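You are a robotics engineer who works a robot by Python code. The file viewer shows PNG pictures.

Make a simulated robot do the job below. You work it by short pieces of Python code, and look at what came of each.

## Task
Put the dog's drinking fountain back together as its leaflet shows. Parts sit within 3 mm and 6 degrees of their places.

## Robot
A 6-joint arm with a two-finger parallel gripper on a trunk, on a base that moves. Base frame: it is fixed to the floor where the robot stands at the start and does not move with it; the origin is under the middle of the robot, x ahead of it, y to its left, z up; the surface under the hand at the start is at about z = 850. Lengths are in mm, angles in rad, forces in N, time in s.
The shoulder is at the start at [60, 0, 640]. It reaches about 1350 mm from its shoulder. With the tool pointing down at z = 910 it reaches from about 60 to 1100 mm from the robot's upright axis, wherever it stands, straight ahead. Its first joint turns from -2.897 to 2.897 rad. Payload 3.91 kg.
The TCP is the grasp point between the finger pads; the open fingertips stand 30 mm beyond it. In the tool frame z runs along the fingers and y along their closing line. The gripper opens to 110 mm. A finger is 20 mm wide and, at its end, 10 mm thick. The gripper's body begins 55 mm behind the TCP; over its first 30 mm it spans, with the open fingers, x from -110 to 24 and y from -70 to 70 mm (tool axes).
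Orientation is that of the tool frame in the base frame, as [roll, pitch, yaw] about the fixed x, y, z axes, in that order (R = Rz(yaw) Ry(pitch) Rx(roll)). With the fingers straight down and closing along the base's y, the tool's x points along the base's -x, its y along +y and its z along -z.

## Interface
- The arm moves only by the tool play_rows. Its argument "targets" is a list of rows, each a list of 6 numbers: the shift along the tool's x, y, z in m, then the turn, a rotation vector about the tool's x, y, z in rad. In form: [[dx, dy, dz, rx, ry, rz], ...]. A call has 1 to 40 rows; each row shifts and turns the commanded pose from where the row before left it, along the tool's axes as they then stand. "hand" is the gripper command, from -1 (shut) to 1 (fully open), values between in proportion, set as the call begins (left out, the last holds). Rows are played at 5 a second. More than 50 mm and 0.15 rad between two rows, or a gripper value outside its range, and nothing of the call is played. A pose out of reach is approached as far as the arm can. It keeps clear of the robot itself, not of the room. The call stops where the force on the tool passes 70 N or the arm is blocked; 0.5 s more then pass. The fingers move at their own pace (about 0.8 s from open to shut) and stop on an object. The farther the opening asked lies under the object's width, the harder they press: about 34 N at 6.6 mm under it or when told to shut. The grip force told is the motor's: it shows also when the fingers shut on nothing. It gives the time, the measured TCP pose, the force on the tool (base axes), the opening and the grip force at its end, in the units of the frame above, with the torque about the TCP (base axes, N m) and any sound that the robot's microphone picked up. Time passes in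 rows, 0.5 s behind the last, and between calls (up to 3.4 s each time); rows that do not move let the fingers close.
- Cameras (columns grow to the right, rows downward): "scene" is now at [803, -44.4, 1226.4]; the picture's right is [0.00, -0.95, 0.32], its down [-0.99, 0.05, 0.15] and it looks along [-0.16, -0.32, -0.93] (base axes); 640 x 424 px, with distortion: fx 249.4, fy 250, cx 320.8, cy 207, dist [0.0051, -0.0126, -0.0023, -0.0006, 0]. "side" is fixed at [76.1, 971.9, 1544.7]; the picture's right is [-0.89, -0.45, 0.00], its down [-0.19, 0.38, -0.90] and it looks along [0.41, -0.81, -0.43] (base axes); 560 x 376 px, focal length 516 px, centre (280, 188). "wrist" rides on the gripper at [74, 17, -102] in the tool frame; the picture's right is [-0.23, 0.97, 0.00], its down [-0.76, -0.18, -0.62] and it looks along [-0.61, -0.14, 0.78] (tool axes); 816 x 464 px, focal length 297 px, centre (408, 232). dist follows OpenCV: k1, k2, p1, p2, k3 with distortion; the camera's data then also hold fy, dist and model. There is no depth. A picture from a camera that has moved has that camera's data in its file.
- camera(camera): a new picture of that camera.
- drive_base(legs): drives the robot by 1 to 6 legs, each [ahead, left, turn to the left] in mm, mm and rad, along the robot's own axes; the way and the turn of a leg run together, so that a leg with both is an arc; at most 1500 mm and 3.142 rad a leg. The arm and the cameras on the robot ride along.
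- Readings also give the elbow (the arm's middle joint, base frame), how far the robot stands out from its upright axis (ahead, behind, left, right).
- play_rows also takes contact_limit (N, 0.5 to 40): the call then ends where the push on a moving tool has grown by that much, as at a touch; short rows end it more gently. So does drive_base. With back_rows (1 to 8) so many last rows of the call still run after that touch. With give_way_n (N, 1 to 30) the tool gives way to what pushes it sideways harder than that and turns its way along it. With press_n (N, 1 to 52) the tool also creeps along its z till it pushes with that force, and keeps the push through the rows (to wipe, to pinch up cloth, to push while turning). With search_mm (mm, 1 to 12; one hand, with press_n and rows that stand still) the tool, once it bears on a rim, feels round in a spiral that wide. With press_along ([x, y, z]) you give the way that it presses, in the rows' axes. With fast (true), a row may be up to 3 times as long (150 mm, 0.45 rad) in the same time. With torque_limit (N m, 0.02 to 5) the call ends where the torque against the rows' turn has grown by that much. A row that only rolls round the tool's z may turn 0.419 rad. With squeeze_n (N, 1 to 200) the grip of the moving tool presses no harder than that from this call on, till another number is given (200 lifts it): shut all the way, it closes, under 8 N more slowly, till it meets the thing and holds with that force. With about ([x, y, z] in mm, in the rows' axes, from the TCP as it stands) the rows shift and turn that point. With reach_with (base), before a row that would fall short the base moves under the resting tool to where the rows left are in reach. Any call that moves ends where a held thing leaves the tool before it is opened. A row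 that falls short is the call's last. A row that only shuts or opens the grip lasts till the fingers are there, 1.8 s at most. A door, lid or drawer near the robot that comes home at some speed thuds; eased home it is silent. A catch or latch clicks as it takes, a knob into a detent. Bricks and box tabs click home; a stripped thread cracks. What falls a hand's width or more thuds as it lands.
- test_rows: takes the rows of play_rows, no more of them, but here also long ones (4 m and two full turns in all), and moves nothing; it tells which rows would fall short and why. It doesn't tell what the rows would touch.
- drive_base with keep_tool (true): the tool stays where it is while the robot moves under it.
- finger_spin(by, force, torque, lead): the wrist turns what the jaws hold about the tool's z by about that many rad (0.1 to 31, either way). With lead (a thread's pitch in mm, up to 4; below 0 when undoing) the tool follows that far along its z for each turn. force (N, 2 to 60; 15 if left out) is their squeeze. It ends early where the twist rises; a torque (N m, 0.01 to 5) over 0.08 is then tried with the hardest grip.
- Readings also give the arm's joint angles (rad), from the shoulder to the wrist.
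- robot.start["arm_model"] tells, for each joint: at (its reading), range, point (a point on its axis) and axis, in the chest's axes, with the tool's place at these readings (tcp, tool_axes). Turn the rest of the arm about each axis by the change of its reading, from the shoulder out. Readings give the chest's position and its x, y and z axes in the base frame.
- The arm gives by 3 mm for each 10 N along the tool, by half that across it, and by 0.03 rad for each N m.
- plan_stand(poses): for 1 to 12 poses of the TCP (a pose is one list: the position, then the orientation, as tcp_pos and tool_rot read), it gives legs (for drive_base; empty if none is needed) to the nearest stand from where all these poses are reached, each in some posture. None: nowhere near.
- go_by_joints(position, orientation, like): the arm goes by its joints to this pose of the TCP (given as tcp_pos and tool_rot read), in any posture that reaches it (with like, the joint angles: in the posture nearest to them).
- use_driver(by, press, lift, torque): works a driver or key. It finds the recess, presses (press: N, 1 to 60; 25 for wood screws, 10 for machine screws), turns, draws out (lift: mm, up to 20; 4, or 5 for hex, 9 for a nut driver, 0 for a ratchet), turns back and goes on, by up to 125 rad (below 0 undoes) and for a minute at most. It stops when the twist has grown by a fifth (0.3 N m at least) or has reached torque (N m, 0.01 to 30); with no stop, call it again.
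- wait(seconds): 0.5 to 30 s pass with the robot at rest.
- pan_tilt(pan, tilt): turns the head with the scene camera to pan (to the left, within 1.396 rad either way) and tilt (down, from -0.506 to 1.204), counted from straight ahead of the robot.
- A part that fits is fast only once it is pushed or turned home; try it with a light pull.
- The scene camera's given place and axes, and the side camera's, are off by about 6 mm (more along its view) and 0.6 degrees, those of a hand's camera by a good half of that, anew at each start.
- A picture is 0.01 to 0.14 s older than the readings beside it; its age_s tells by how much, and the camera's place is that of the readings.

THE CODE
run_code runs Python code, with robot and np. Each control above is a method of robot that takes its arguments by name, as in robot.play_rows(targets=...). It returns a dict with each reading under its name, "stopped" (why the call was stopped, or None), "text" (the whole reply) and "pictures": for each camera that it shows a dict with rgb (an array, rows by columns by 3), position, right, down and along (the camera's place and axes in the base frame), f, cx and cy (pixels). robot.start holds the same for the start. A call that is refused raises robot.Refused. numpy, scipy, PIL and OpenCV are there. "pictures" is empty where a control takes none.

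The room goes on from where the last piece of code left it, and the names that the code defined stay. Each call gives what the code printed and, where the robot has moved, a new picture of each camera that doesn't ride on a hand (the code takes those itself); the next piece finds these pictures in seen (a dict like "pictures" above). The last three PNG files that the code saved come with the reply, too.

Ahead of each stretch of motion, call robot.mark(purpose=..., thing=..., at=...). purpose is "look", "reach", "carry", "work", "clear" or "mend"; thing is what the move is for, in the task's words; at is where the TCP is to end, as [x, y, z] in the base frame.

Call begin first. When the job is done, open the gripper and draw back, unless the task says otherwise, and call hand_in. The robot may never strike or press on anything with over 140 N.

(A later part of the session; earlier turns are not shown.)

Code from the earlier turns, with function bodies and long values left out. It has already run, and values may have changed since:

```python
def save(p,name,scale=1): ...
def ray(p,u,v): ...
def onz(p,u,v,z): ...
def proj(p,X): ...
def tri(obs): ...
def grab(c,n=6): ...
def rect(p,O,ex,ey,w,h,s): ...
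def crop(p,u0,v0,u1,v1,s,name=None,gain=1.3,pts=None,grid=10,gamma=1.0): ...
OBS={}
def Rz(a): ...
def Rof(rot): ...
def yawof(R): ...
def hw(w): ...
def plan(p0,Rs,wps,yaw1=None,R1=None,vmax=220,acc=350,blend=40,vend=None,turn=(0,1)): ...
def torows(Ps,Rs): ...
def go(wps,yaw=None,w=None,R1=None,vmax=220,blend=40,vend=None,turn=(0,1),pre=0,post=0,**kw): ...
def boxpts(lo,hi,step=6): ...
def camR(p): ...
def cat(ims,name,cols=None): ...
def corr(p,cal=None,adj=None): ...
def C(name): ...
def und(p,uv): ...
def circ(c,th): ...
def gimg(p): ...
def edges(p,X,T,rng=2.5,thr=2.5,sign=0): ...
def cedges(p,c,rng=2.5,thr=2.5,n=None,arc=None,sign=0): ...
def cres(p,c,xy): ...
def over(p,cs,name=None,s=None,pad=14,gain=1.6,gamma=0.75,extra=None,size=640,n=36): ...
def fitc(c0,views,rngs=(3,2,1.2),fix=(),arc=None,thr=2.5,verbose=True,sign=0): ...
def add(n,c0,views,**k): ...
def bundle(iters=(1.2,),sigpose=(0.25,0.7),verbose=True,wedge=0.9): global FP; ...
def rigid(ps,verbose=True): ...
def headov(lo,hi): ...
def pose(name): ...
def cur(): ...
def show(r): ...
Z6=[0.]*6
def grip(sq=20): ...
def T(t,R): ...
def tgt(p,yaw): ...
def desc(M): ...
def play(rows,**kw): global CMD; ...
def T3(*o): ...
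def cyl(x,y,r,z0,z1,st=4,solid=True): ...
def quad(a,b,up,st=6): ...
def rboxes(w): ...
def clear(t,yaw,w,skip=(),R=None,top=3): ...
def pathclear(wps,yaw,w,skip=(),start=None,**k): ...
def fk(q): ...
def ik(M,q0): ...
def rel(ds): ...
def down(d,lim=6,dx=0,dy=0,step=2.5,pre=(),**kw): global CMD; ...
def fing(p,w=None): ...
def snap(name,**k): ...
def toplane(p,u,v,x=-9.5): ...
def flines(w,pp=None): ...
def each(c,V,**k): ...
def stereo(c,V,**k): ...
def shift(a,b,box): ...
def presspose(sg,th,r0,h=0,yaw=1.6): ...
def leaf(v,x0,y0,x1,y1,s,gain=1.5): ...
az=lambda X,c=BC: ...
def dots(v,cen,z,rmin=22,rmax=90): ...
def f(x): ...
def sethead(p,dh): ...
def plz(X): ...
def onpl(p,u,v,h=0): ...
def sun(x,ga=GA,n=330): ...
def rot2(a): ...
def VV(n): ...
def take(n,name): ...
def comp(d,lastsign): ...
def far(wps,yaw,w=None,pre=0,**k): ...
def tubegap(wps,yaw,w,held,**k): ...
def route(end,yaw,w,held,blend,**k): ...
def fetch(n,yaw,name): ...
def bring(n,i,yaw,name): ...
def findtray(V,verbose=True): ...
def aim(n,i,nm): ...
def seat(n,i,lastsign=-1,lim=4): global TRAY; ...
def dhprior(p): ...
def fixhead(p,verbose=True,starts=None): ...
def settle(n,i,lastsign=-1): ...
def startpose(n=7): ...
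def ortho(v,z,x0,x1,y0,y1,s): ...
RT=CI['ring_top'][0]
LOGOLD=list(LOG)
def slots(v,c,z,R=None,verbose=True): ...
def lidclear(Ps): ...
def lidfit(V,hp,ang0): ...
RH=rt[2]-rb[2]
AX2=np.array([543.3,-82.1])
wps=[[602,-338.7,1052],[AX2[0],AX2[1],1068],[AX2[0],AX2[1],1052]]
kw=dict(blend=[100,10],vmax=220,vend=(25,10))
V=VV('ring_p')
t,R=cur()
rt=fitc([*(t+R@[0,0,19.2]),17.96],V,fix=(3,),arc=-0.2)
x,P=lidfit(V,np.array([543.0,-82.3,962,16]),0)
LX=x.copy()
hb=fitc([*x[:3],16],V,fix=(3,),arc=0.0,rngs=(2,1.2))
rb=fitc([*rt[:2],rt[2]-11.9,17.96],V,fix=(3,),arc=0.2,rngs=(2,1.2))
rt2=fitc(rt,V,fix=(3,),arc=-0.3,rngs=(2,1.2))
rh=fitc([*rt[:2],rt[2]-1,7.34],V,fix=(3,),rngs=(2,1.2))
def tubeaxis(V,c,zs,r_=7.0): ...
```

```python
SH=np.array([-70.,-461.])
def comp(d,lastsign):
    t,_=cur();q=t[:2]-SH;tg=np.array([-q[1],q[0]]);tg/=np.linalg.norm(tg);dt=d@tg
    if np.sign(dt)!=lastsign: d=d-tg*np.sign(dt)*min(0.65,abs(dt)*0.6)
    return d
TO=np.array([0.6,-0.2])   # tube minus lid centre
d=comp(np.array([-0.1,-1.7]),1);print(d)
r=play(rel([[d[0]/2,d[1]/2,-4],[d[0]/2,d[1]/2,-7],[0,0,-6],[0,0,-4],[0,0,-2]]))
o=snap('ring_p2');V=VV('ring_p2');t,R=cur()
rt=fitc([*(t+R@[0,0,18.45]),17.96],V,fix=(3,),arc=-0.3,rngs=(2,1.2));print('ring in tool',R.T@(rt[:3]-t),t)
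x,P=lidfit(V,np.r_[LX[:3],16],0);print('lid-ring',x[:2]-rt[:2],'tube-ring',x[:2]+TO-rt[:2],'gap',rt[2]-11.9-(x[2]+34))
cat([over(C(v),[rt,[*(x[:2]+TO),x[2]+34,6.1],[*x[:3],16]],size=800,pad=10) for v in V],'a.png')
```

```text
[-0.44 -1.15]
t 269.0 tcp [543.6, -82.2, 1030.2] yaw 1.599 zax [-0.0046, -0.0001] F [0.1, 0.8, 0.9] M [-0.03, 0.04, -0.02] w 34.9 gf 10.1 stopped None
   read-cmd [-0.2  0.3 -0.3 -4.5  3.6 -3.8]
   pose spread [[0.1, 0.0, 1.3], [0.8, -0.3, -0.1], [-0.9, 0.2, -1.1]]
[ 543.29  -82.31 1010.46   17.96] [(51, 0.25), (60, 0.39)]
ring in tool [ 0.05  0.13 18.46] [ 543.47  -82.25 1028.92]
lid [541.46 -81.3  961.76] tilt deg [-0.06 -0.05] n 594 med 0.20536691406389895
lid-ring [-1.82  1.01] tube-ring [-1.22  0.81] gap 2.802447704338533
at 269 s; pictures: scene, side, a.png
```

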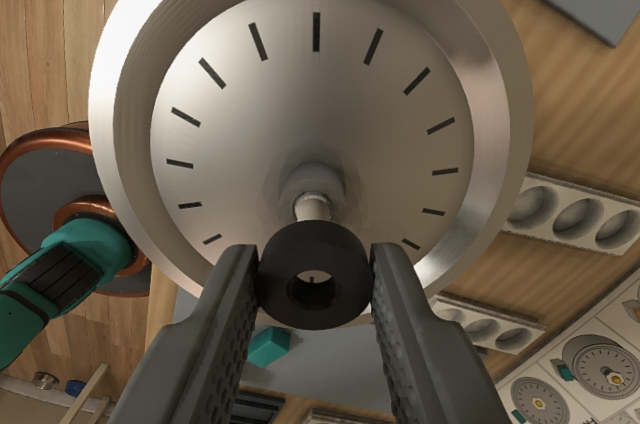

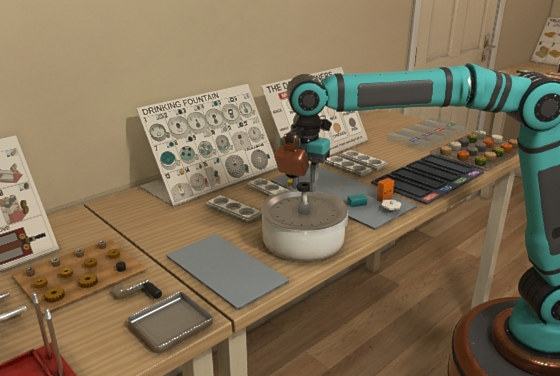

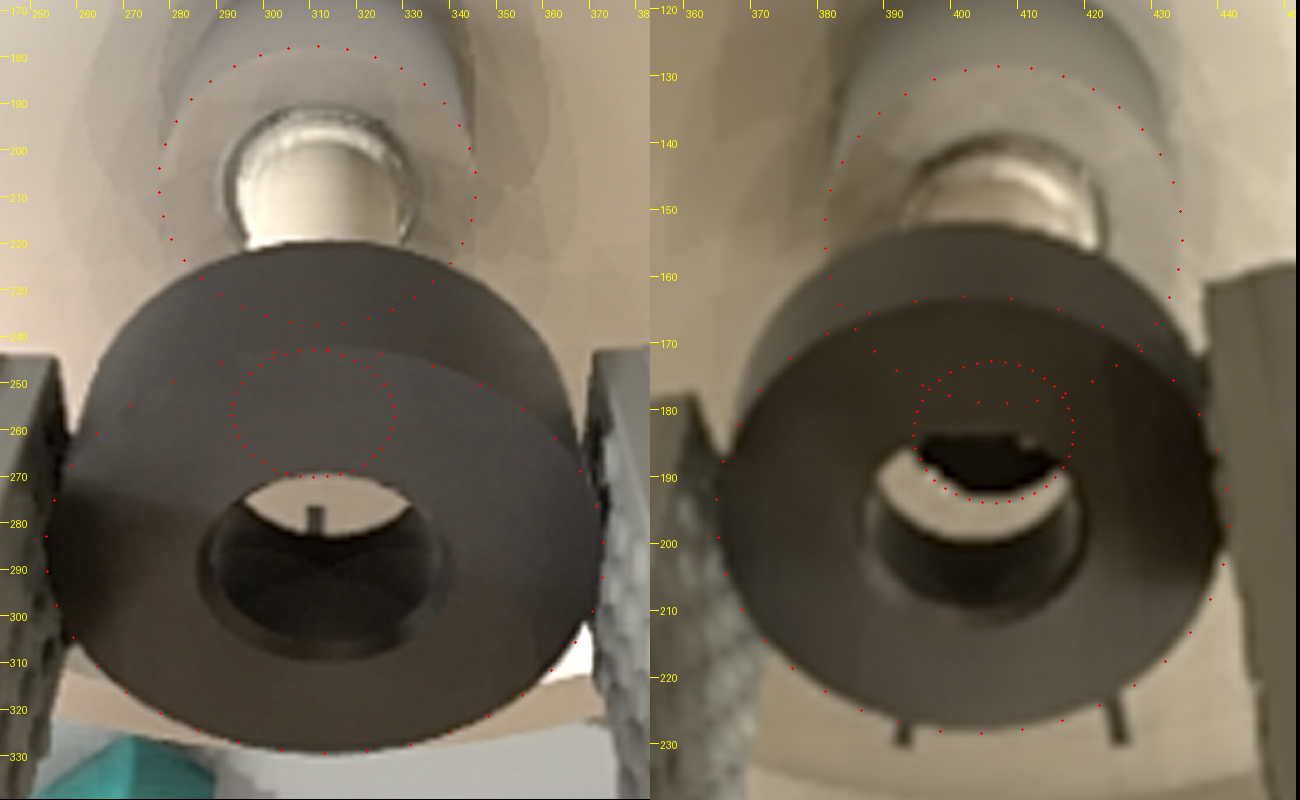

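```python
d=np.array([-1.08,0.6])
r=play(rel([[d[0]/4,d[1]/4,-0.6]]*4),contact_limit=2.5)
def ringlook(n):
    global V,t,R,rt,x
    o=snap(n);V=VV(n);t,R=cur()
    rt=fitc([*(t+R@[0,0,18.45]),17.96],V,fix=(3,),arc=-0.3,rngs=(2,1.2));print('ring in tool',R.T@(rt[:3]-t),t)
    x,P=lidfit(V,np.r_[LX[:3],16],0);print('lid-ring',x[:2]-rt[:2],'tube-ring',x[:2]+TO-rt[:2],'gap',rt[2]-11.9-(x[2]+34))
    cat([over(C(v),[rt,[*(x[:2]+TO),x[2]+34,6.1],[*x[:3],16]],size=800,pad=10) for v in V],'a.png')
ringlook('ring_p3')
```

```text
t 270.1 tcp [544.0, -82.4, 1025.9] yaw 1.599 zax [-0.0046, -0.0001] F [0.3, 1.3, -0.5] M [-0.01, -0.02, -0.01] w 34.9 gf 9.7 stopped None
   read-cmd [ 1.2 -0.5 -2.2 -4.5  3.6 -3.8]
   pose spread [[1.2, -0.8, -0.6], [0.4, 0.1, -0.0], [-1.6, 0.6, 0.6]]
[ 542.59  -81.72 1008.02   17.96] [(53, 0.26), (62, 0.4)]
ring in tool [ 0.07  0.14 18.46] [ 542.79  -81.64 1026.49]
lid [542.01 -81.75 961.73] tilt deg [-0.04 -0.02] n 595 med 0.20309068353590917
lid-ring [-0.58 -0.03] tube-ring [ 0.02 -0.23] gap 0.3943300594643233
at 270 s; pictures: scene, side, a.png
```

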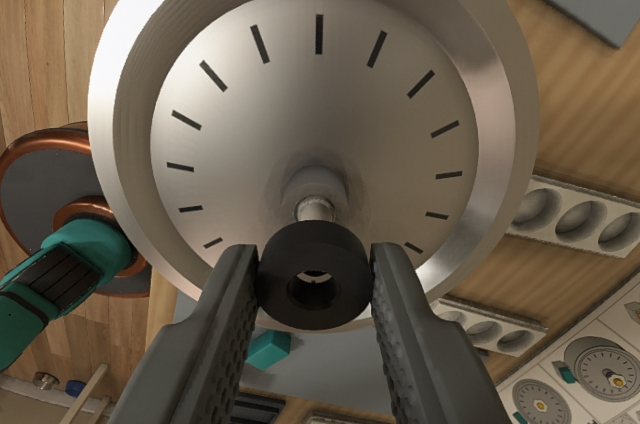

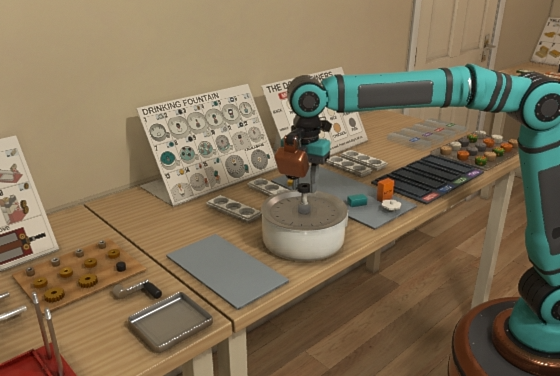

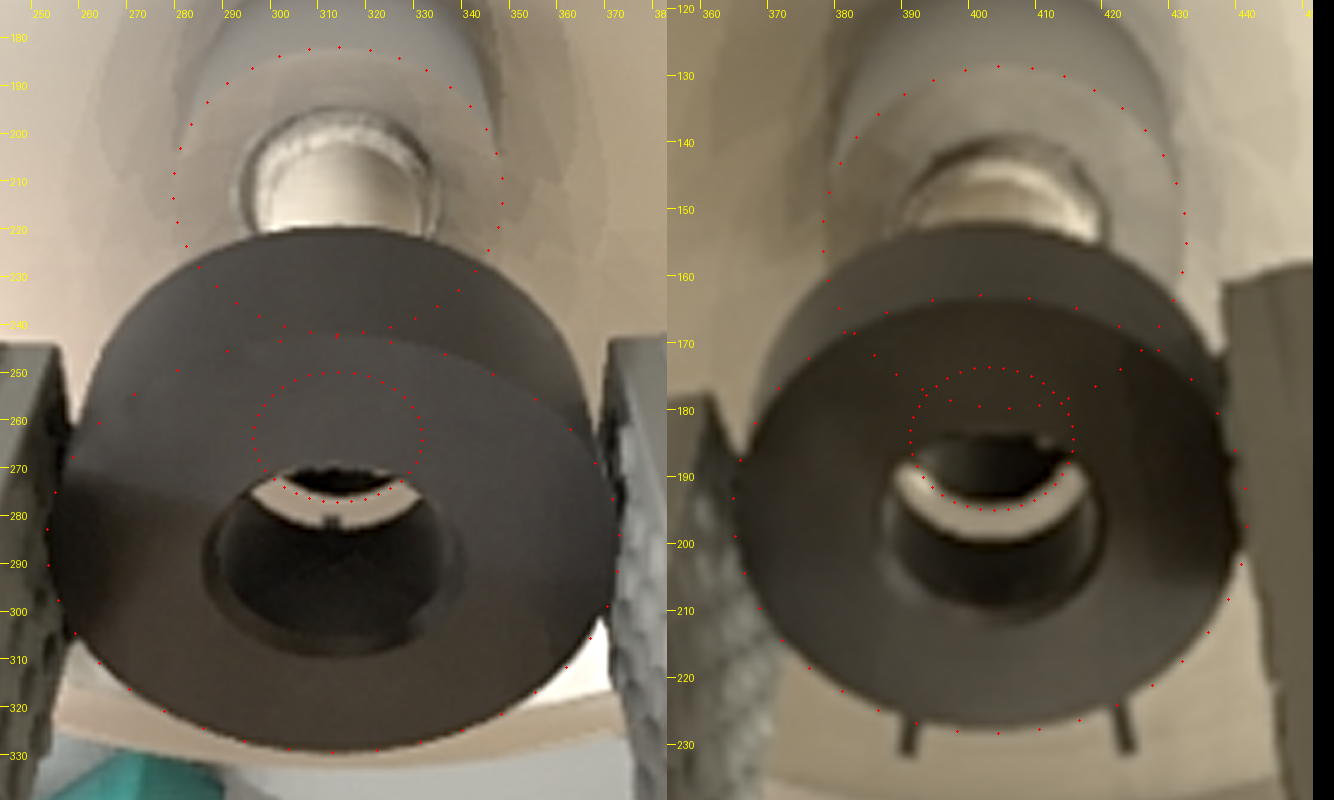

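```python
r=play(rel([[0,0,-1.3]]*3+[[0,0,-2.5]]*13),contact_limit=3)
ringlook('ring_p4');print('ring bottom',rt[2]-11.9,'hub top',x[2])
```

```text
t 273.9 tcp [542.1, -80.5, 992.7] yaw 1.599 zax [-0.0046, -0.0001] F [0.8, -0.2, -0.1] M [0.01, -0.02, -0.02] w 34.9 gf 10.5 stopped stopped in row 16: the force on the tool changed by as much as was asked; the commanded pose now lies on the row's line, as far along as the tool got
    heard: pop, snap
    stopped in row 16: the force on the tool changed by as much as was asked; the commanded pose now lies on the row's line, as far along as the tool got
   read-cmd [-0.8  1.5  1.  -4.5  3.6 -3.8]
   pose spread [[0.2, 0.3, -1.0], [0.5, -0.5, 0.1], [-0.6, 0.3, 1.0]]
[541.77 -80.73 975.31  17.96] [(41, 0.15), (57, 0.41)]
ring in tool [-0.06  0.12 18.42] [541.95 -80.77 993.72]
lid [541.68 -81.09 961.88] tilt deg [-0.06 -0.09] n 483 med 0.23985251771528648
lid-ring [-0.09 -0.36] tube-ring [ 0.51 -0.56] gap -32.4726403942617
ring bottom 963.4060743315944 hub top 961.8787147258561
at 274 s; pictures: scene, side, a.png
```

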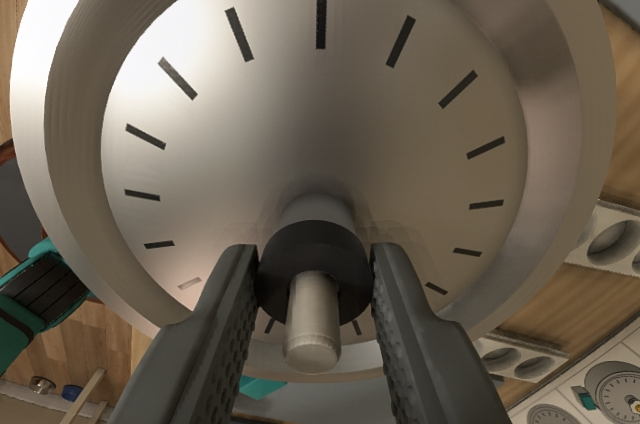

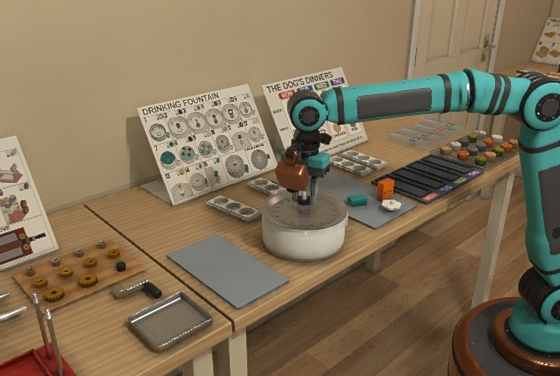

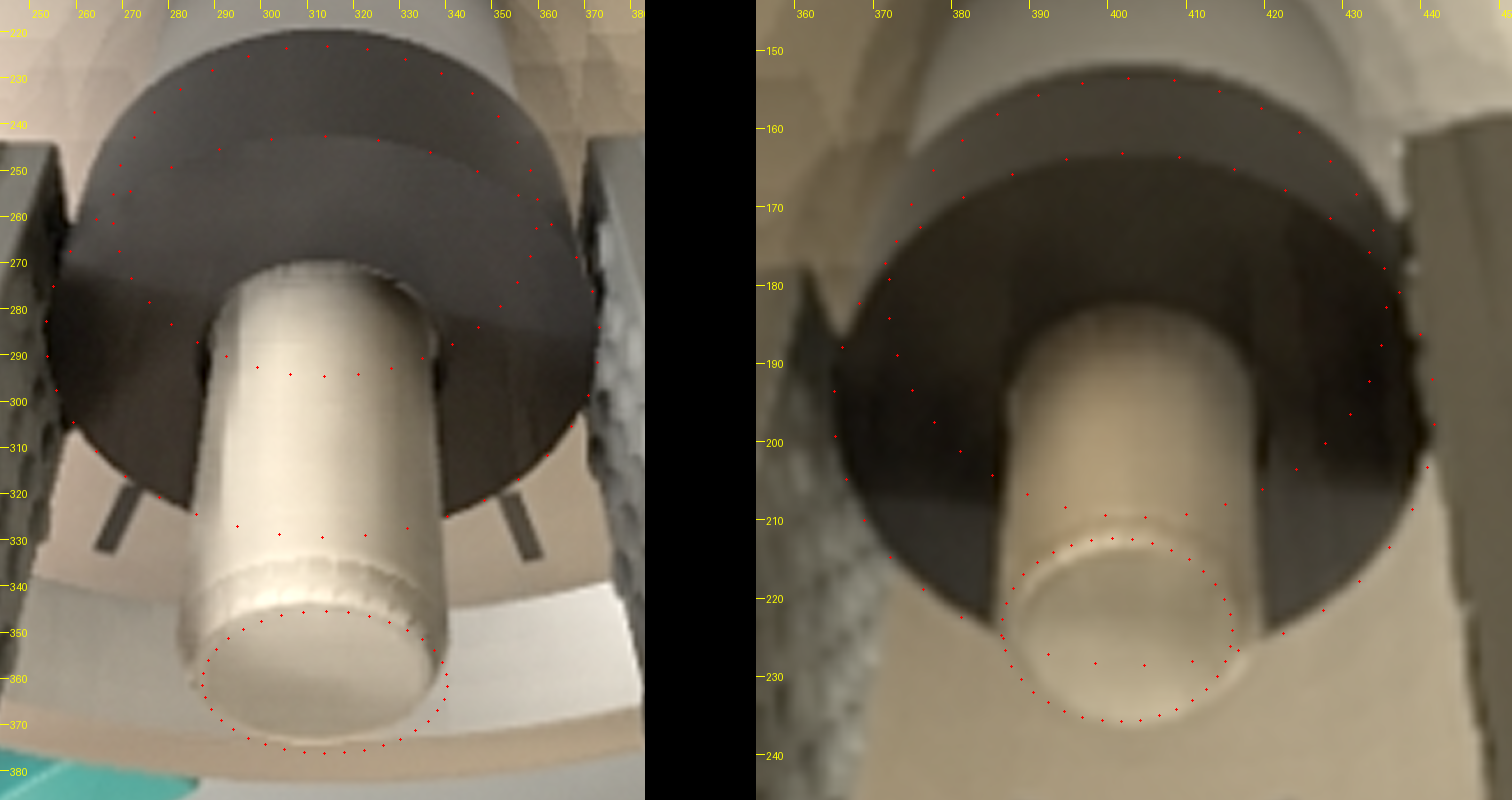

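```python
tt=fitc([541.7,-80.7,995.6,6.1],V,rngs=(2,1.2),fix=(3,))
print('tube top - lid hub',tt[:3]-x[:3],'tube top - ring top',tt[:3]-rt[:3])
for i,(tm,Cm,M,j,st) in enumerate(LOGOLD):
    if 60<tm<150 or i<30: print(i,tm,np.round(M[:3,3],1),np.round(Cm[:3,3],1),round(yawof(M[:3,:3]),2),(st or '')[:20])
print([ (k,OBS[k].get('width'),np.round(OBS[k]['tcp'],1).tolist()) for k in OBS if k.startswith(('tu_','cv_','cov_')) and k.endswith('_wr')])
```

```text
[541.82 -80.55 995.53   6.1 ] [(58, 0.31), (38, 0.57)]
tube top - lid hub [ 0.14  0.54 33.65] tube top - ring top [ 0.05  0.18 20.23]
0 15.9 [543.2 -81.6 908. ] [543.5 -82.8 907.7] -0.2 
1 17.9 [543.3 -82.7 899.4] [543.9 -82.5 893.7] -0.2 stopped in row 6: th
2 22.9 [ 734.5 -429.5  948.3] [ 734.  -430.   948.4] 0.15 
3 24.0 [ 733.1 -428.2  907.6] [ 733.7 -429.2  907.7] 0.15 
4 25.8 [ 733.2 -428.6  908. ] [ 733.7 -429.2  907.7] 0.15 
5 30.0 [541.6 -83.2 959.3] [543.5 -82.  961.9] -0.2 
6 32.0 [546.1 -83.  934.5] [544.  -82.2 916.9] -0.2 stopped in row 8: th
7 32.9 [541.5 -81.7 938.3] [542.2 -81.  937. ] -0.2 
8 35.8 [541.9 -80.9 915.2] [542.1 -80.5 913. ] -0.2 stopped in row 10: t
9 37.1 [541.4 -80.1 921.5] [542.1 -80.5 918.7] -0.2 
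10 39.0 [543.1 -80.5 918.3] [542.3 -81.5 918.7] -0.2 
11 40.2 [543.  -80.8 918.2] [542.3 -81.4 912.7] -0.2 stopped in row 3: th
12 47.9 [ 657.3 -469.3  944.5] [ 659.7 -468.3  941.7] 1.75 
13 49.2 [ 660.1 -469.3  892.7] [ 660.2 -468.   890.6] 1.74 
14 50.1 [ 658.3 -468.9  894. ] [ 660.2 -468.   890.6] 1.75 
15 54.4 [543.6 -80.9 954. ] [543.5 -81.3 950.7] 1.61 
16 55.6 [542.4 -81.1 926.3] [543.2 -82.  924.7] 1.61 
17 58.1 [543.7 -81.6 917.4] [543.8 -81.4 911.7] 1.61 stopped in row 9: th
18 62.3 [ 602.9 -411.2  940.7] [ 604.6 -410.3  940.2] 1.4 
19 63.6 [ 605.3 -409.8  902.1] [ 605.9 -409.2  901.7] 1.4 
20 65.3 [ 605.6 -410.1  902.3] [ 605.9 -409.2  901.7] 1.39 
21 69.1 [542.2 -80.3 962.2] [542.1 -80.7 961.7] 1.61 
22 72.5 [542.7 -81.1 908. ] [543.3 -81.1 899.7] 1.61 stopped in row 14: t
23 77.6 [ 690.3 -509.5  989.7] [ 692.7 -509.9  989. ] 1.4 
24 79.4 [ 692.9 -509.3  909.9] [ 693.1 -508.7  909.4] 1.4 
25 80.6 [ 692.6 -509.1  910.2] [ 693.1 -508.7  909.4] 1.4 
26 85.1 [545.1 -80.5 973.8] [544.7 -80.5 972.3] 1.6 
27 86.1 [544.1 -80.7 968.1] [543.3 -81.2 967.8] 1.6 
28 89.0 [542.9 -81.4 953.2] [543.  -80.6 947.8] 1.6 stopped in row 12: t
29 89.9 [542.8 -81.3 953.1] [543.  -80.6 952.7] 1.6 
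30 90.9 [542.8 -81.4 953.1] [543.  -80.6 952.7] 1.6 
31 92.2 [542.9 -81.4 953.1] [543.1 -80.6 956.7] 1.6 
32 93.1 [542.9 -81.3 953.1] [543.1 -80.6 957.7] 1.6 
33 94.0 [542.8 -81.4 953.2] [543.1 -80.6 958.7] 1.6 
34 94.9 [542.8 -81.5 953.2] [543.1 -80.6 959.5] 1.6 
35 95.8 [543.2 -82.7 954.7] [543.1 -80.6 960.1] 1.6 
36 96.7 [543.6 -80.6 954.5] [543.1 -80.5 960.5] 1.6 
37 97.5 [542.6 -81.  960.9] [543.1 -81.  965.5] 1.6 
38 98.9 [543.3 -81.1 953. ] [543.1 -81.  965.5] 1.6 
39 99.7 [543.3 -81.2 952.9] [543.1 -81.  965.5] 1.6 
40 100.5 [543.3 -81.3 952.7] [543.1 -81.  965.5] 1.6 
41 101.3 [543.2 -81.3 952.7] [543.1 -81.  965.5] 1.6 
42 102.6 [543.3 -81.3 952.8] [543.2 -80.9 972.5] 1.6 
43 105.4 [541.7 -79.3 966. ] [543.2 -80.9 987.7] 1.6 
44 108.4 [542.5 -81.4 952.8] [543.1 -80.9 968.7] 1.6 stopped in row 12: t
45 110.4 [543.1 -53.  952.2] [542.9 -52.4 951.7] 1.6 
46 113.0 [543.6 -52.4 935.5] [542.  -52.1 935.3] 1.6 
47 115.1 [542.8 -54.  929.4] [542.3 -53.7 923.3] 1.6 stopped in row 8: th
48 118.6 [881.7  23.7 944.3] [881.7  23.1 943.9] 1.6 
49 119.9 [882.6  22.3 895.4] [880.6  21.1 894.4] 1.6 
50 121.1 [881.  22. 895.] [880.6  21.1 894.4] 1.6 
51 124.9 [ 542.8  -82.6 1049.7] [ 542.8  -81.4 1048.7] 1.6 
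52 127.1 [ 542.5  -80.9 1009.6] [ 543.6  -80.7 1011.2] 1.6 
53 131.2 [543.7 -81.5 950.8] [544.  -81.  944.2] 1.6 stopped in row 17: t
54 135.1 [661.1 125.2 926. ] [662.9 124.4 925.3] 1.79 
55 136.4 [665.2 123.7 890.9] [663.3 122.8 890.9] 1.8 
56 137.5 [665.2 123.4 890.7] [663.3 122.8 890.9] 1.8 
57 140.3 [517.3 -31.9 972. ] [518.2 -31.  972.2] 1.96 
58 143.4 [519.5 -29.5 942.1] [520.3 -29.2 935.9] 1.96 stopped in row 13: t
59 147.2 [737.9 103.2 925.5] [738.  103.3 924.3] 0.9 
60 148.4 [738.7 104.2 890.9] [738.4 104.  889.8] 0.9 
61 149.3 [738.5 104.  891.1] [738.4 104.  889.8] 0.9 
[('cov_h_wr', 53.6, [657.1, -468.8, 944.7]), ('cov_g0_wr', 53.6, [659.4, -468.4, 893.3]), ('cov_p_wr', 39.1, [543.6, -80.0, 953.5]), ('cov_p2_wr', 39.1, [541.7, -81.6, 926.9]), ('cov_p3_wr', 39.1, [543.4, -81.2, 917.4]), ('tu_h_wr', 70.4, [690.3, -510.0, 990.1]), ('tu_g0_wr', 38.3, [693.0, -509.1, 909.8]), ('tu_p_wr', 17.1, [544.5, -79.7, 973.7]), ('tu_p2_wr', 17.1, [543.2, -81.6, 968.2]), ('tu_p3_wr', 17.1, [542.7, -80.8, 953.4]), ('tu_p4_wr', 17.1, [542.4, -81.1, 953.1]), ('tu_p5_wr', 17.1, [542.8, -80.1, 954.9]), ('tu_p6_wr', 17.1, [542.7, -81.0, 952.7]), ('tu_p7_wr', 17.1, [541.7, -79.9, 966.1]), ('tu_p8_wr', 17.1, [542.4, -81.1, 953.3]), ('cv_fix_wr', 0.0, [542.5, -51.4, 935.9]), ('cv_fix2_wr', 0.0, [542.2, -53.3, 928.9])]
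at 274 s; pictures: none, as the robot has not moved
```

```python
robot.mark(purpose='mend',thing='ring and tube',at=[542,-80.8,997])
tt0=tt.copy();x0=x.copy();rt0=rt.copy()
r=play(rel([[0,0,0.7]]*7)+[Z6]*4,contact_limit=2.5)
ringlook('ring_t1');tt=fitc([*tt0[:2],tt0[2]+rt[2]-rt0[2],6.1],V,rngs=(3,2,1.2),fix=(3,))
print('ring over hub',rt[2]-x[2],'was',rt0[2]-x0[2],'tube over hub',tt[2]-x[2],'was',tt0[2]-x0[2])
cat([over(C(v),[rt,tt],size=800,pad=30) for v in V],'a.png')
```

```text
t 276.2 tcp [541.9, -81.3, 997.4] yaw 1.599 zax [-0.0046, 0.0009] F [0.0, 0.1, -1.9] M [0.0, -0.02, -0.01] w 34.9 gf 10.6 stopped None
    mean force: [-0.11, 0.33, -2.03]
   read-cmd [-1.   0.7  0.8 -4.5  4.6 -3.8]
   pose spread [[0.4, 0.3, -0.3], [0.6, 0.1, 0.3], [-1.0, -0.4, 0.1]]
[541.33 -81.54 979.31  17.96] [(40, 0.16), (55, 0.36)]
ring in tool [-0.03  0.13 18.42] [541.51 -81.58 997.73]
lid [541.58 -81.69 961.59] tilt deg [ 0.05 -0.09] n 562 med 0.24185958819807615
lid-ring [ 0.25 -0.15] tube-ring [ 0.85 -0.35] gap -28.182665727304766
[541.4  -81.3  999.47   6.1 ] [(46, 0.21), (38, 0.58)]
ring over hub 17.71733427269521 was 13.427359605738275 tube over hub 37.88524362739645 was 33.653440967882375
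at 276 s; pictures: scene, side, a.png
```

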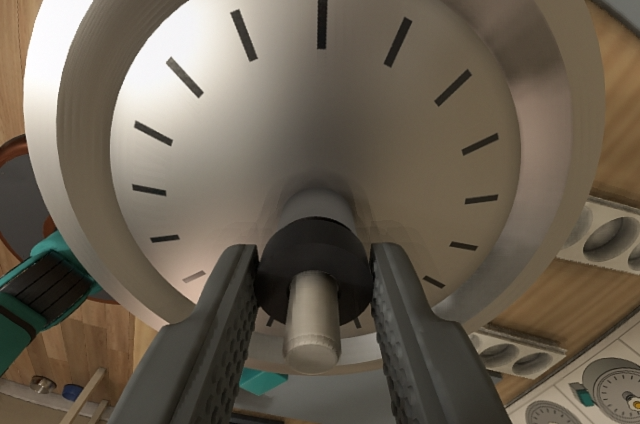

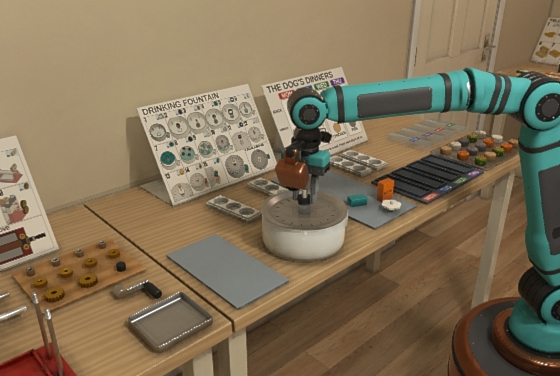

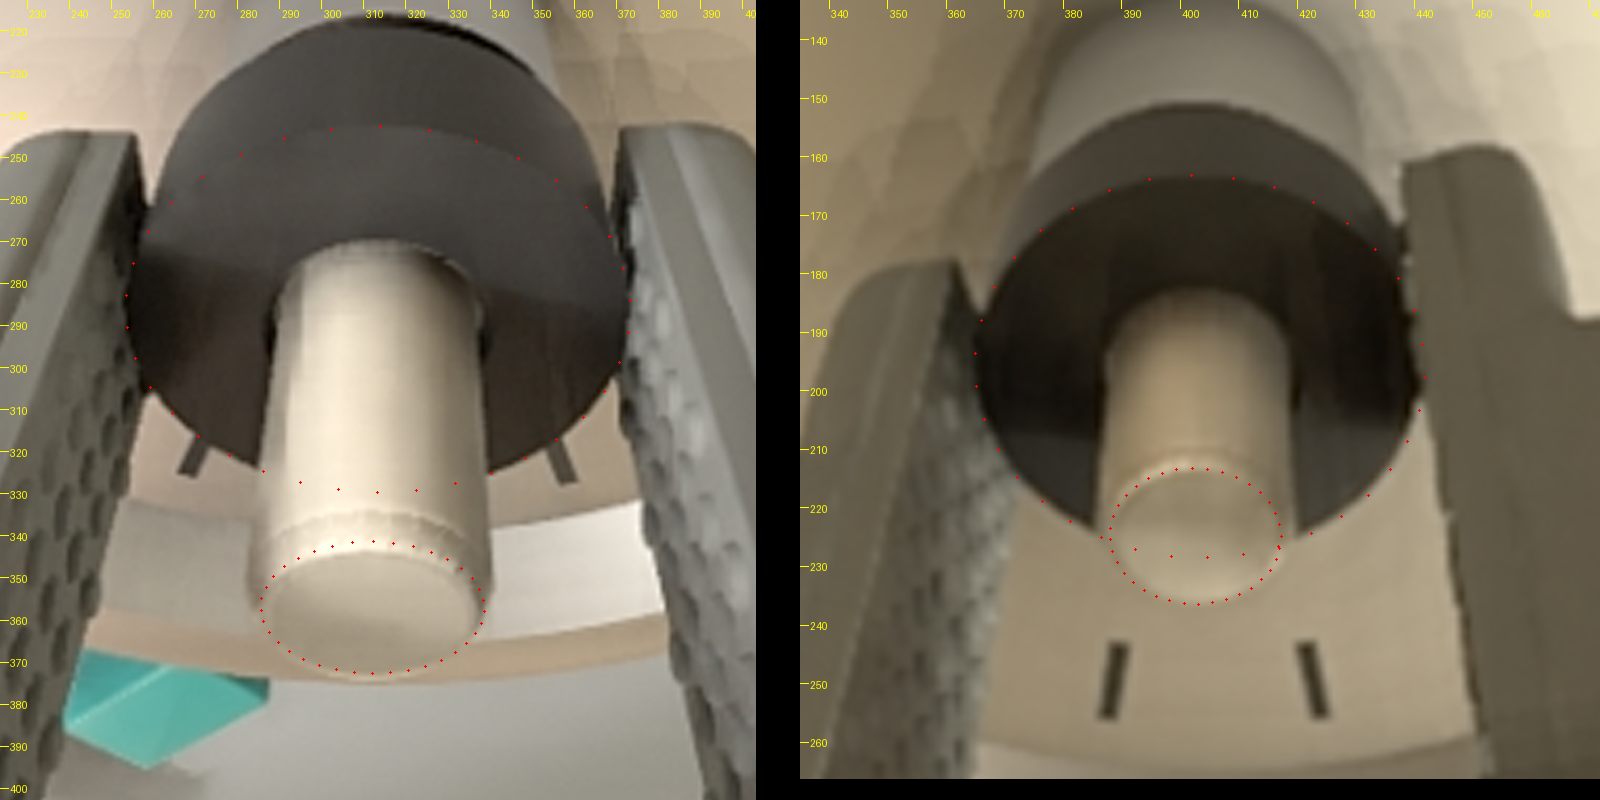

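```python
r=play(rel([[0,0,0.9]]*5)+[Z6]*4,contact_limit=7)
ringlook('ring_t2');tt=fitc([*tt0[:2],tt0[2]+rt[2]-rt0[2],6.1],V,rngs=(3,2,1.2),fix=(3,))
print('ring over hub',rt[2]-x[2],'ring z',rt[2],'was',rt0[2],'hub z',x[2],'tube over ring',tt[2]-rt[2])
cat([over(C(v),[rt,tt],size=800,pad=60) for v in V],'a.png')
```

```text
t 278.2 tcp [542.4, -81.6, 1001.1] yaw 1.599 zax [-0.0046, -0.0001] F [0.0, 0.0, -3.9] M [-0.03, 0.04, -0.01] w 34.9 gf 9.9 stopped None
    mean force: [-0.18, -0.26, -3.97]
   read-cmd [-0.5  0.4  0.  -4.5  3.6 -3.8]
   pose spread [[0.2, -0.4, -0.8], [0.1, -0.6, 0.4], [-0.3, 0.9, 0.4]]
[542.05 -81.22 983.48  17.96] [(41, 0.16), (56, 0.4)]
ring in tool [-0.05  0.12 18.41] [ 542.22  -81.25 1001.89]
lid [541.35 -82.87 961.41] tilt deg [0.42 0.08] n 176 med 0.5442731228855189
lid-ring [-0.7  -1.66] tube-ring [-0.1  -1.86] gap -23.835161874234814
[ 542.13  -80.98 1003.62    6.1 ] [(47, 0.24), (36, 0.6)]
ring over hub 22.064838125765164 ring z 983.4775180731137 was 975.3060743315943 hub z 961.4126799473486 tube over ring 20.140898391715268
at 278 s; pictures: scene, side, a.png
```

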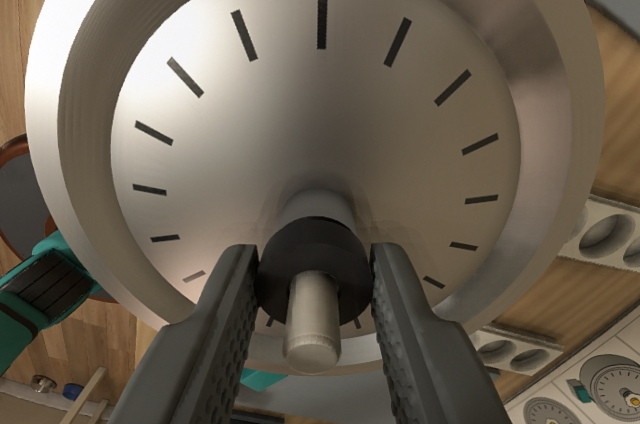

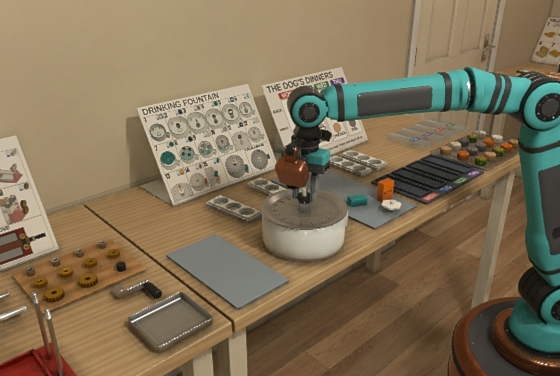

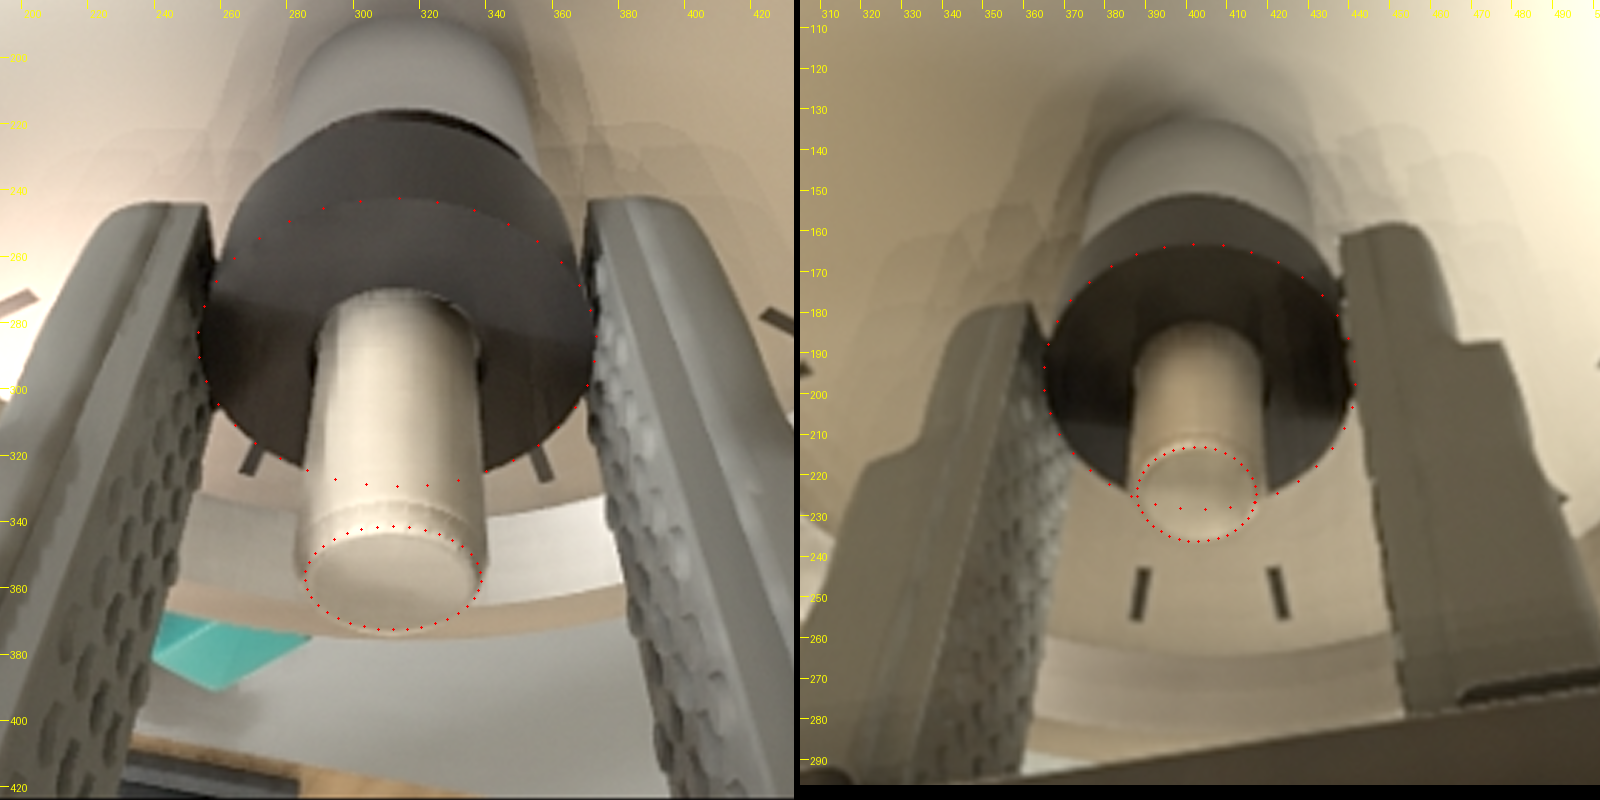

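```python
robot.mark(purpose='mend',thing='pump cover under the tube',at=[542,-81,993.5])
r=play(rel([[0,-0.1,-1.5]]*6+[[0,0,-0.8]]*3)+[Z6]*3)
ringlook('ring_t3');print('ring over hub',rt[2]-x[2],'ring z',rt[2],'was',rt0[2],'hub z',x[2])
```

```text
t 280.7 tcp [542.0, -83.3, 993.4] yaw 1.599 zax [-0.0026, 0.0009] F [1.1, 1.5, 3.9] M [0.03, -0.05, 0.0] w 34.9 gf 9.8 stopped None
    mean force: [0.21, 0.81, 3.24]
   read-cmd [-0.9 -0.7  3.7 -2.5  4.6 -3.8]
   pose spread [[0.4, -0.5, 0.1], [0.7, -0.2, 0.4], [-1.1, 0.8, -0.5]]
[541.45 -82.78 974.73  17.96] [(40, 0.26), (55, 0.22)]
ring in tool [ 0.03  0.11 18.57] [541.59 -82.76 993.3 ]
lid [541.54 -81.62 961.49] tilt deg [-0.16 -0.08] n 521 med 0.2150691279058306
lid-ring [0.08 1.16] tube-ring [0.68 0.96] gap -32.66443447015638
ring over hub 13.235565529843598 ring z 974.7262948149004 was 975.3060743315943 hub z 961.4907292850568
at 281 s; pictures: scene, side, a.png
```

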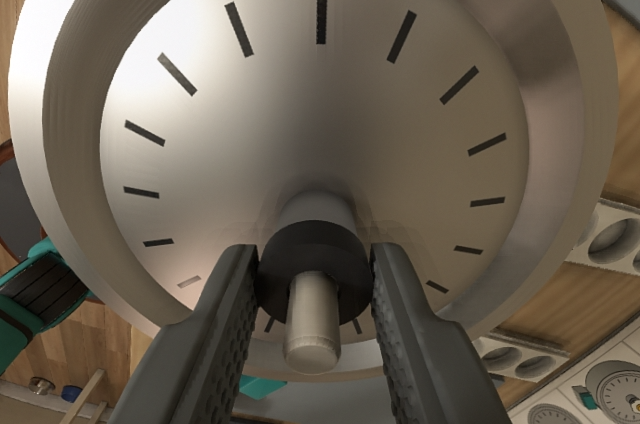

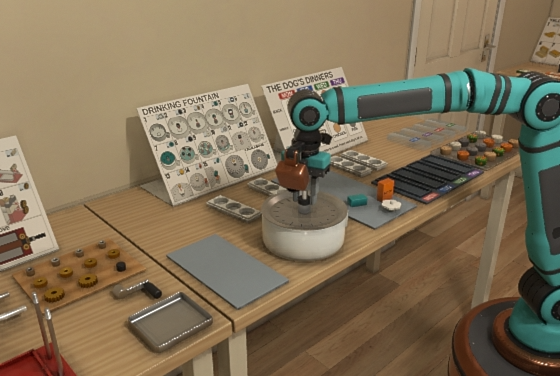

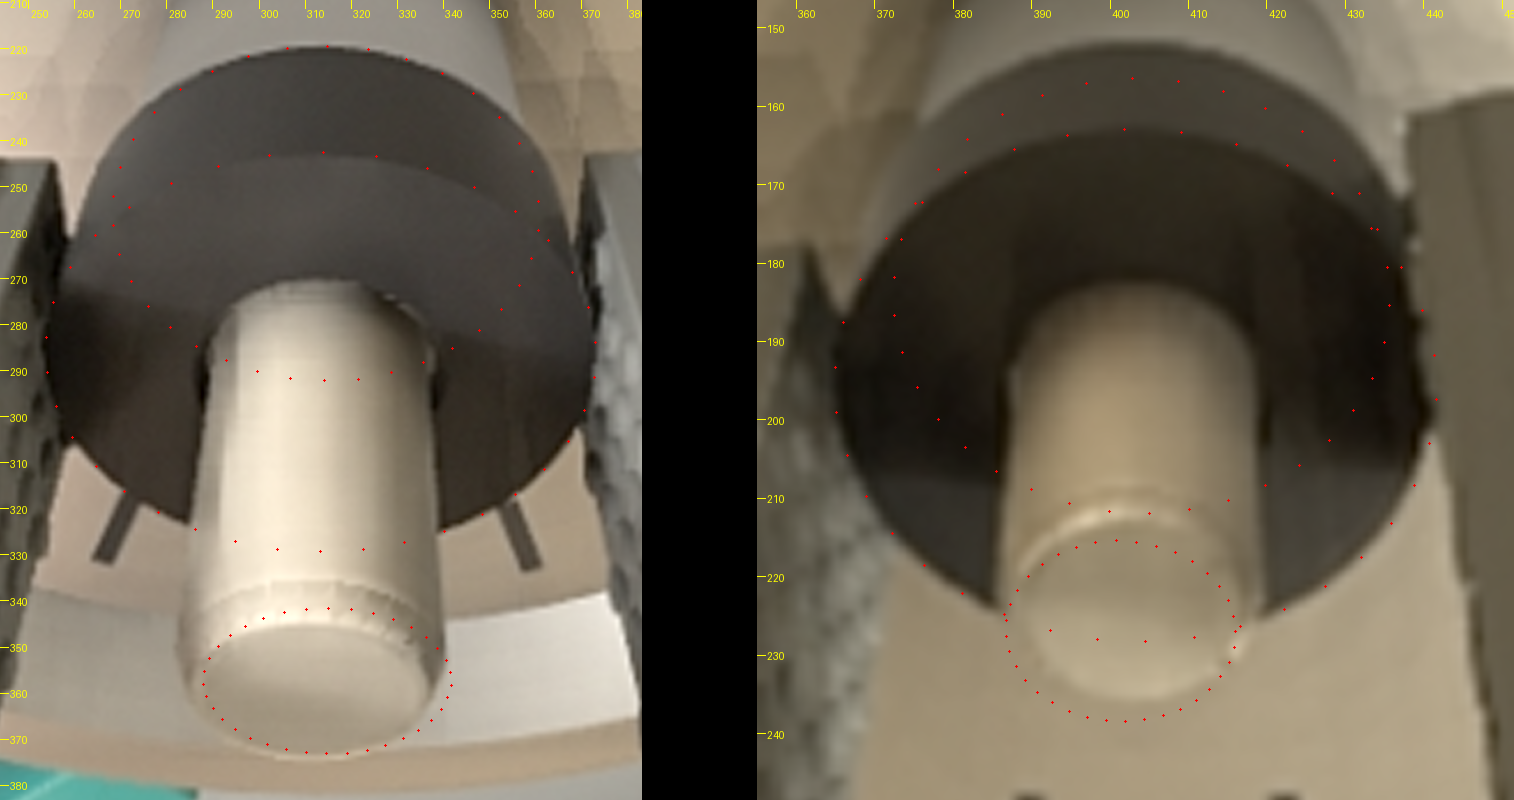

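```python
robot.mark(purpose='mend',thing='pump cover, pressed through the tube',at=[542,-81.6,1026])
play(rel([[0,0.5,1],[0,0.5,1]]),hand=hw(46))
t,R=cur()
r=go([[542,-81.6,1031]],yaw=1.6,vmax=90)
r=play([Z6]*2+rel([[0,0,-1]]*2),hand=-1,squeeze_n=15)
o=snap('tp_h');V=VV('tp_h');t,R=cur();x,P=lidfit(V,np.r_[LX[:3],16],0)
rt=fitc([*x[:2],x[2]+13.4,17.96],V,fix=(3,),arc=0,rngs=(2,1.2));tip=t+R@[0,0,30]
print('tip',tip,'ring',rt,'lid',x[:3])
cat([over(C(v),[rt,[*rt[:2],rt[2]+20.2,6.1]],size=800,pad=40) for v in V],'a.png')
```

```text
t 281.7 tcp [541.8, -82.3, 995.0] yaw 1.599 zax [-0.0046, 0.0009] F [0.2, -0.2, -0.1] M [-0.01, 0.0, -0.01] w 46.2 gf 0.0 stopped None
   read-cmd [-1.1 -0.7  3.3 -4.5  4.6 -3.8]
t 283.0 tcp [542.2, -80.5, 1029.5] yaw 1.599 zax [0.0066, -0.0008] F [-0.2, -1.1, -0.2] M [0.0, -0.02, 0.03] w 46.2 gf 0.0 stopped None
   read-cmd [-0.7  0.2  1.8  2.1  3.7 -5.2]
   rows 4 miss [ 0.2  1.1 -1.5]
t 286.2 tcp [542.3, -79.8, 1027.6] yaw 1.600 zax [0.0017, -0.004] F [0.3, 0.6, -0.4] M [0.02, -0.01, 0.02] w 0.0 gf 2.6 stopped None
   read-cmd [-0.6  0.9  1.9 -2.8  0.5 -4.2]
   pose spread [[-0.2, -0.4, -0.0], [0.2, -0.7, 0.2], [-0.0, 1.0, -0.2]]
lid [542.1  -81.31 961.36] tilt deg [ 0.13 -0.18] n 569 med 0.252669346022616
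[542.57 -81.18 974.3   17.96] [(43, 0.12), (42, 0.23)]
tip [542.5  -79.61 997.62] ring [542.57 -81.18 974.3   17.96] lid [542.1  -81.31 961.36]
at 286 s; pictures: scene, side, a.png
```

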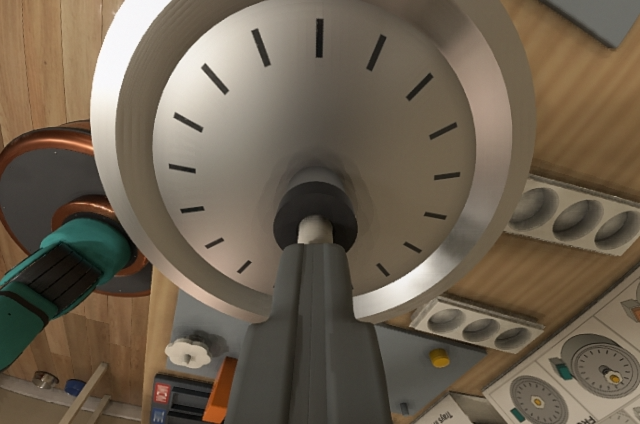

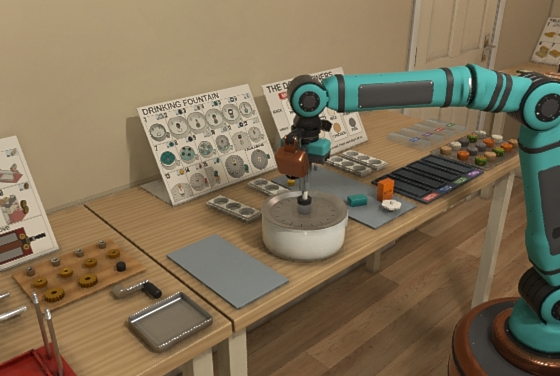

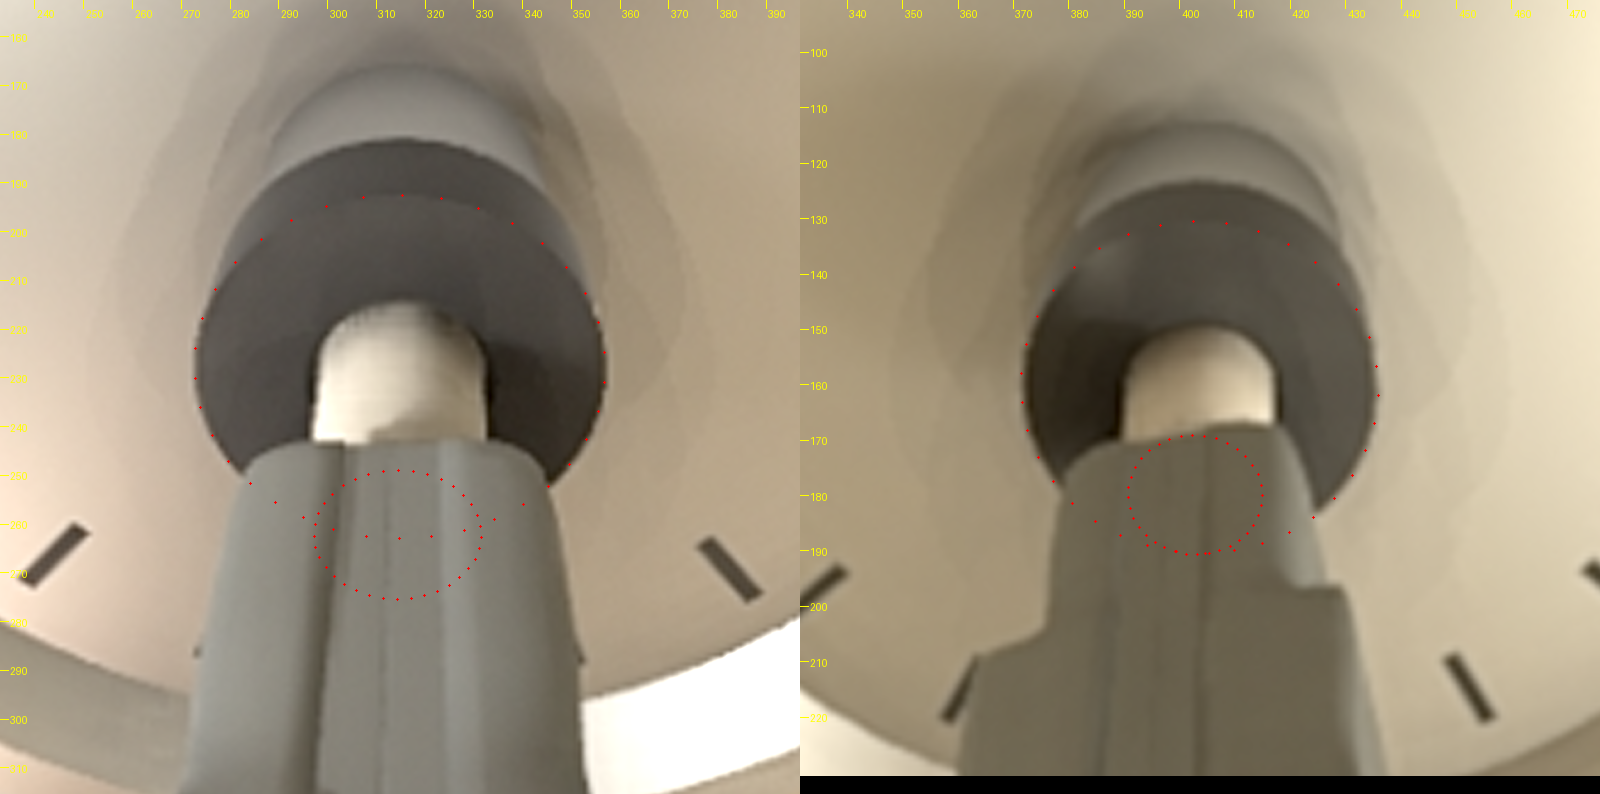

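```python
r=down(6,2,dy=-1.0,step=1.2)
for pn in (10,20,32):
    r=play([Z6]*4,press_n=pn,give_way_n=2)
    if 'heard' in r['text']: break
```

```text
t 287.6 tcp [541.7, -81.2, 1024.6] yaw 1.600 zax [0.0017, -0.004] F [0.0, 0.1, 0.2] M [0.0, 0.02, 0.0] w 0.0 gf 2.4 stopped stopped in row 5: the force on the tool changed by as much as was asked; the commanded pose now lies on the row's line, as far along as the tool got
    stopped in row 5: the force on the tool changed by as much as was asked; the commanded pose now lies on the row's line, as far along as the tool got
   read-cmd [-1.2  0.5  4.9 -2.8  0.5 -4.2]
t 288.6 tcp [541.4, -81.0, 1024.2] yaw 1.598 zax [0.0057, -0.0048] F [-0.8, 1.2, 10.5] M [0.06, 0.02, -0.01] w 0.0 gf 2.2 stopped None
    mean force: [0.44, -0.06, 8.56]
   read-cmd [-1.5  0.7  0.1  1.2 -0.3 -6.2]
t 289.7 tcp [541.5, -80.9, 1024.2] yaw 1.598 zax [0.0057, -0.0048] F [-0.5, 0.5, 19.7] M [0.06, 0.08, 0.01] w 0.0 gf 1.5 stopped None
    mean force: [0.21, 0.45, 17.58]
   read-cmd [-1.4  0.8  0.1  1.2 -0.3 -6.2]
t 290.6 tcp [541.3, -81.4, 1024.1] yaw 1.599 zax [0.0076, 0.0002] F [0.0, 1.6, 31.3] M [0.07, 0.02, 0.02] w 0.0 gf 2.2 stopped None
    mean force: [0.21, 1.14, 28.16]
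   read-cmd [-1.6  0.3  0.   3.1  4.7 -5.2]
at 291 s; pictures: scene, side
```

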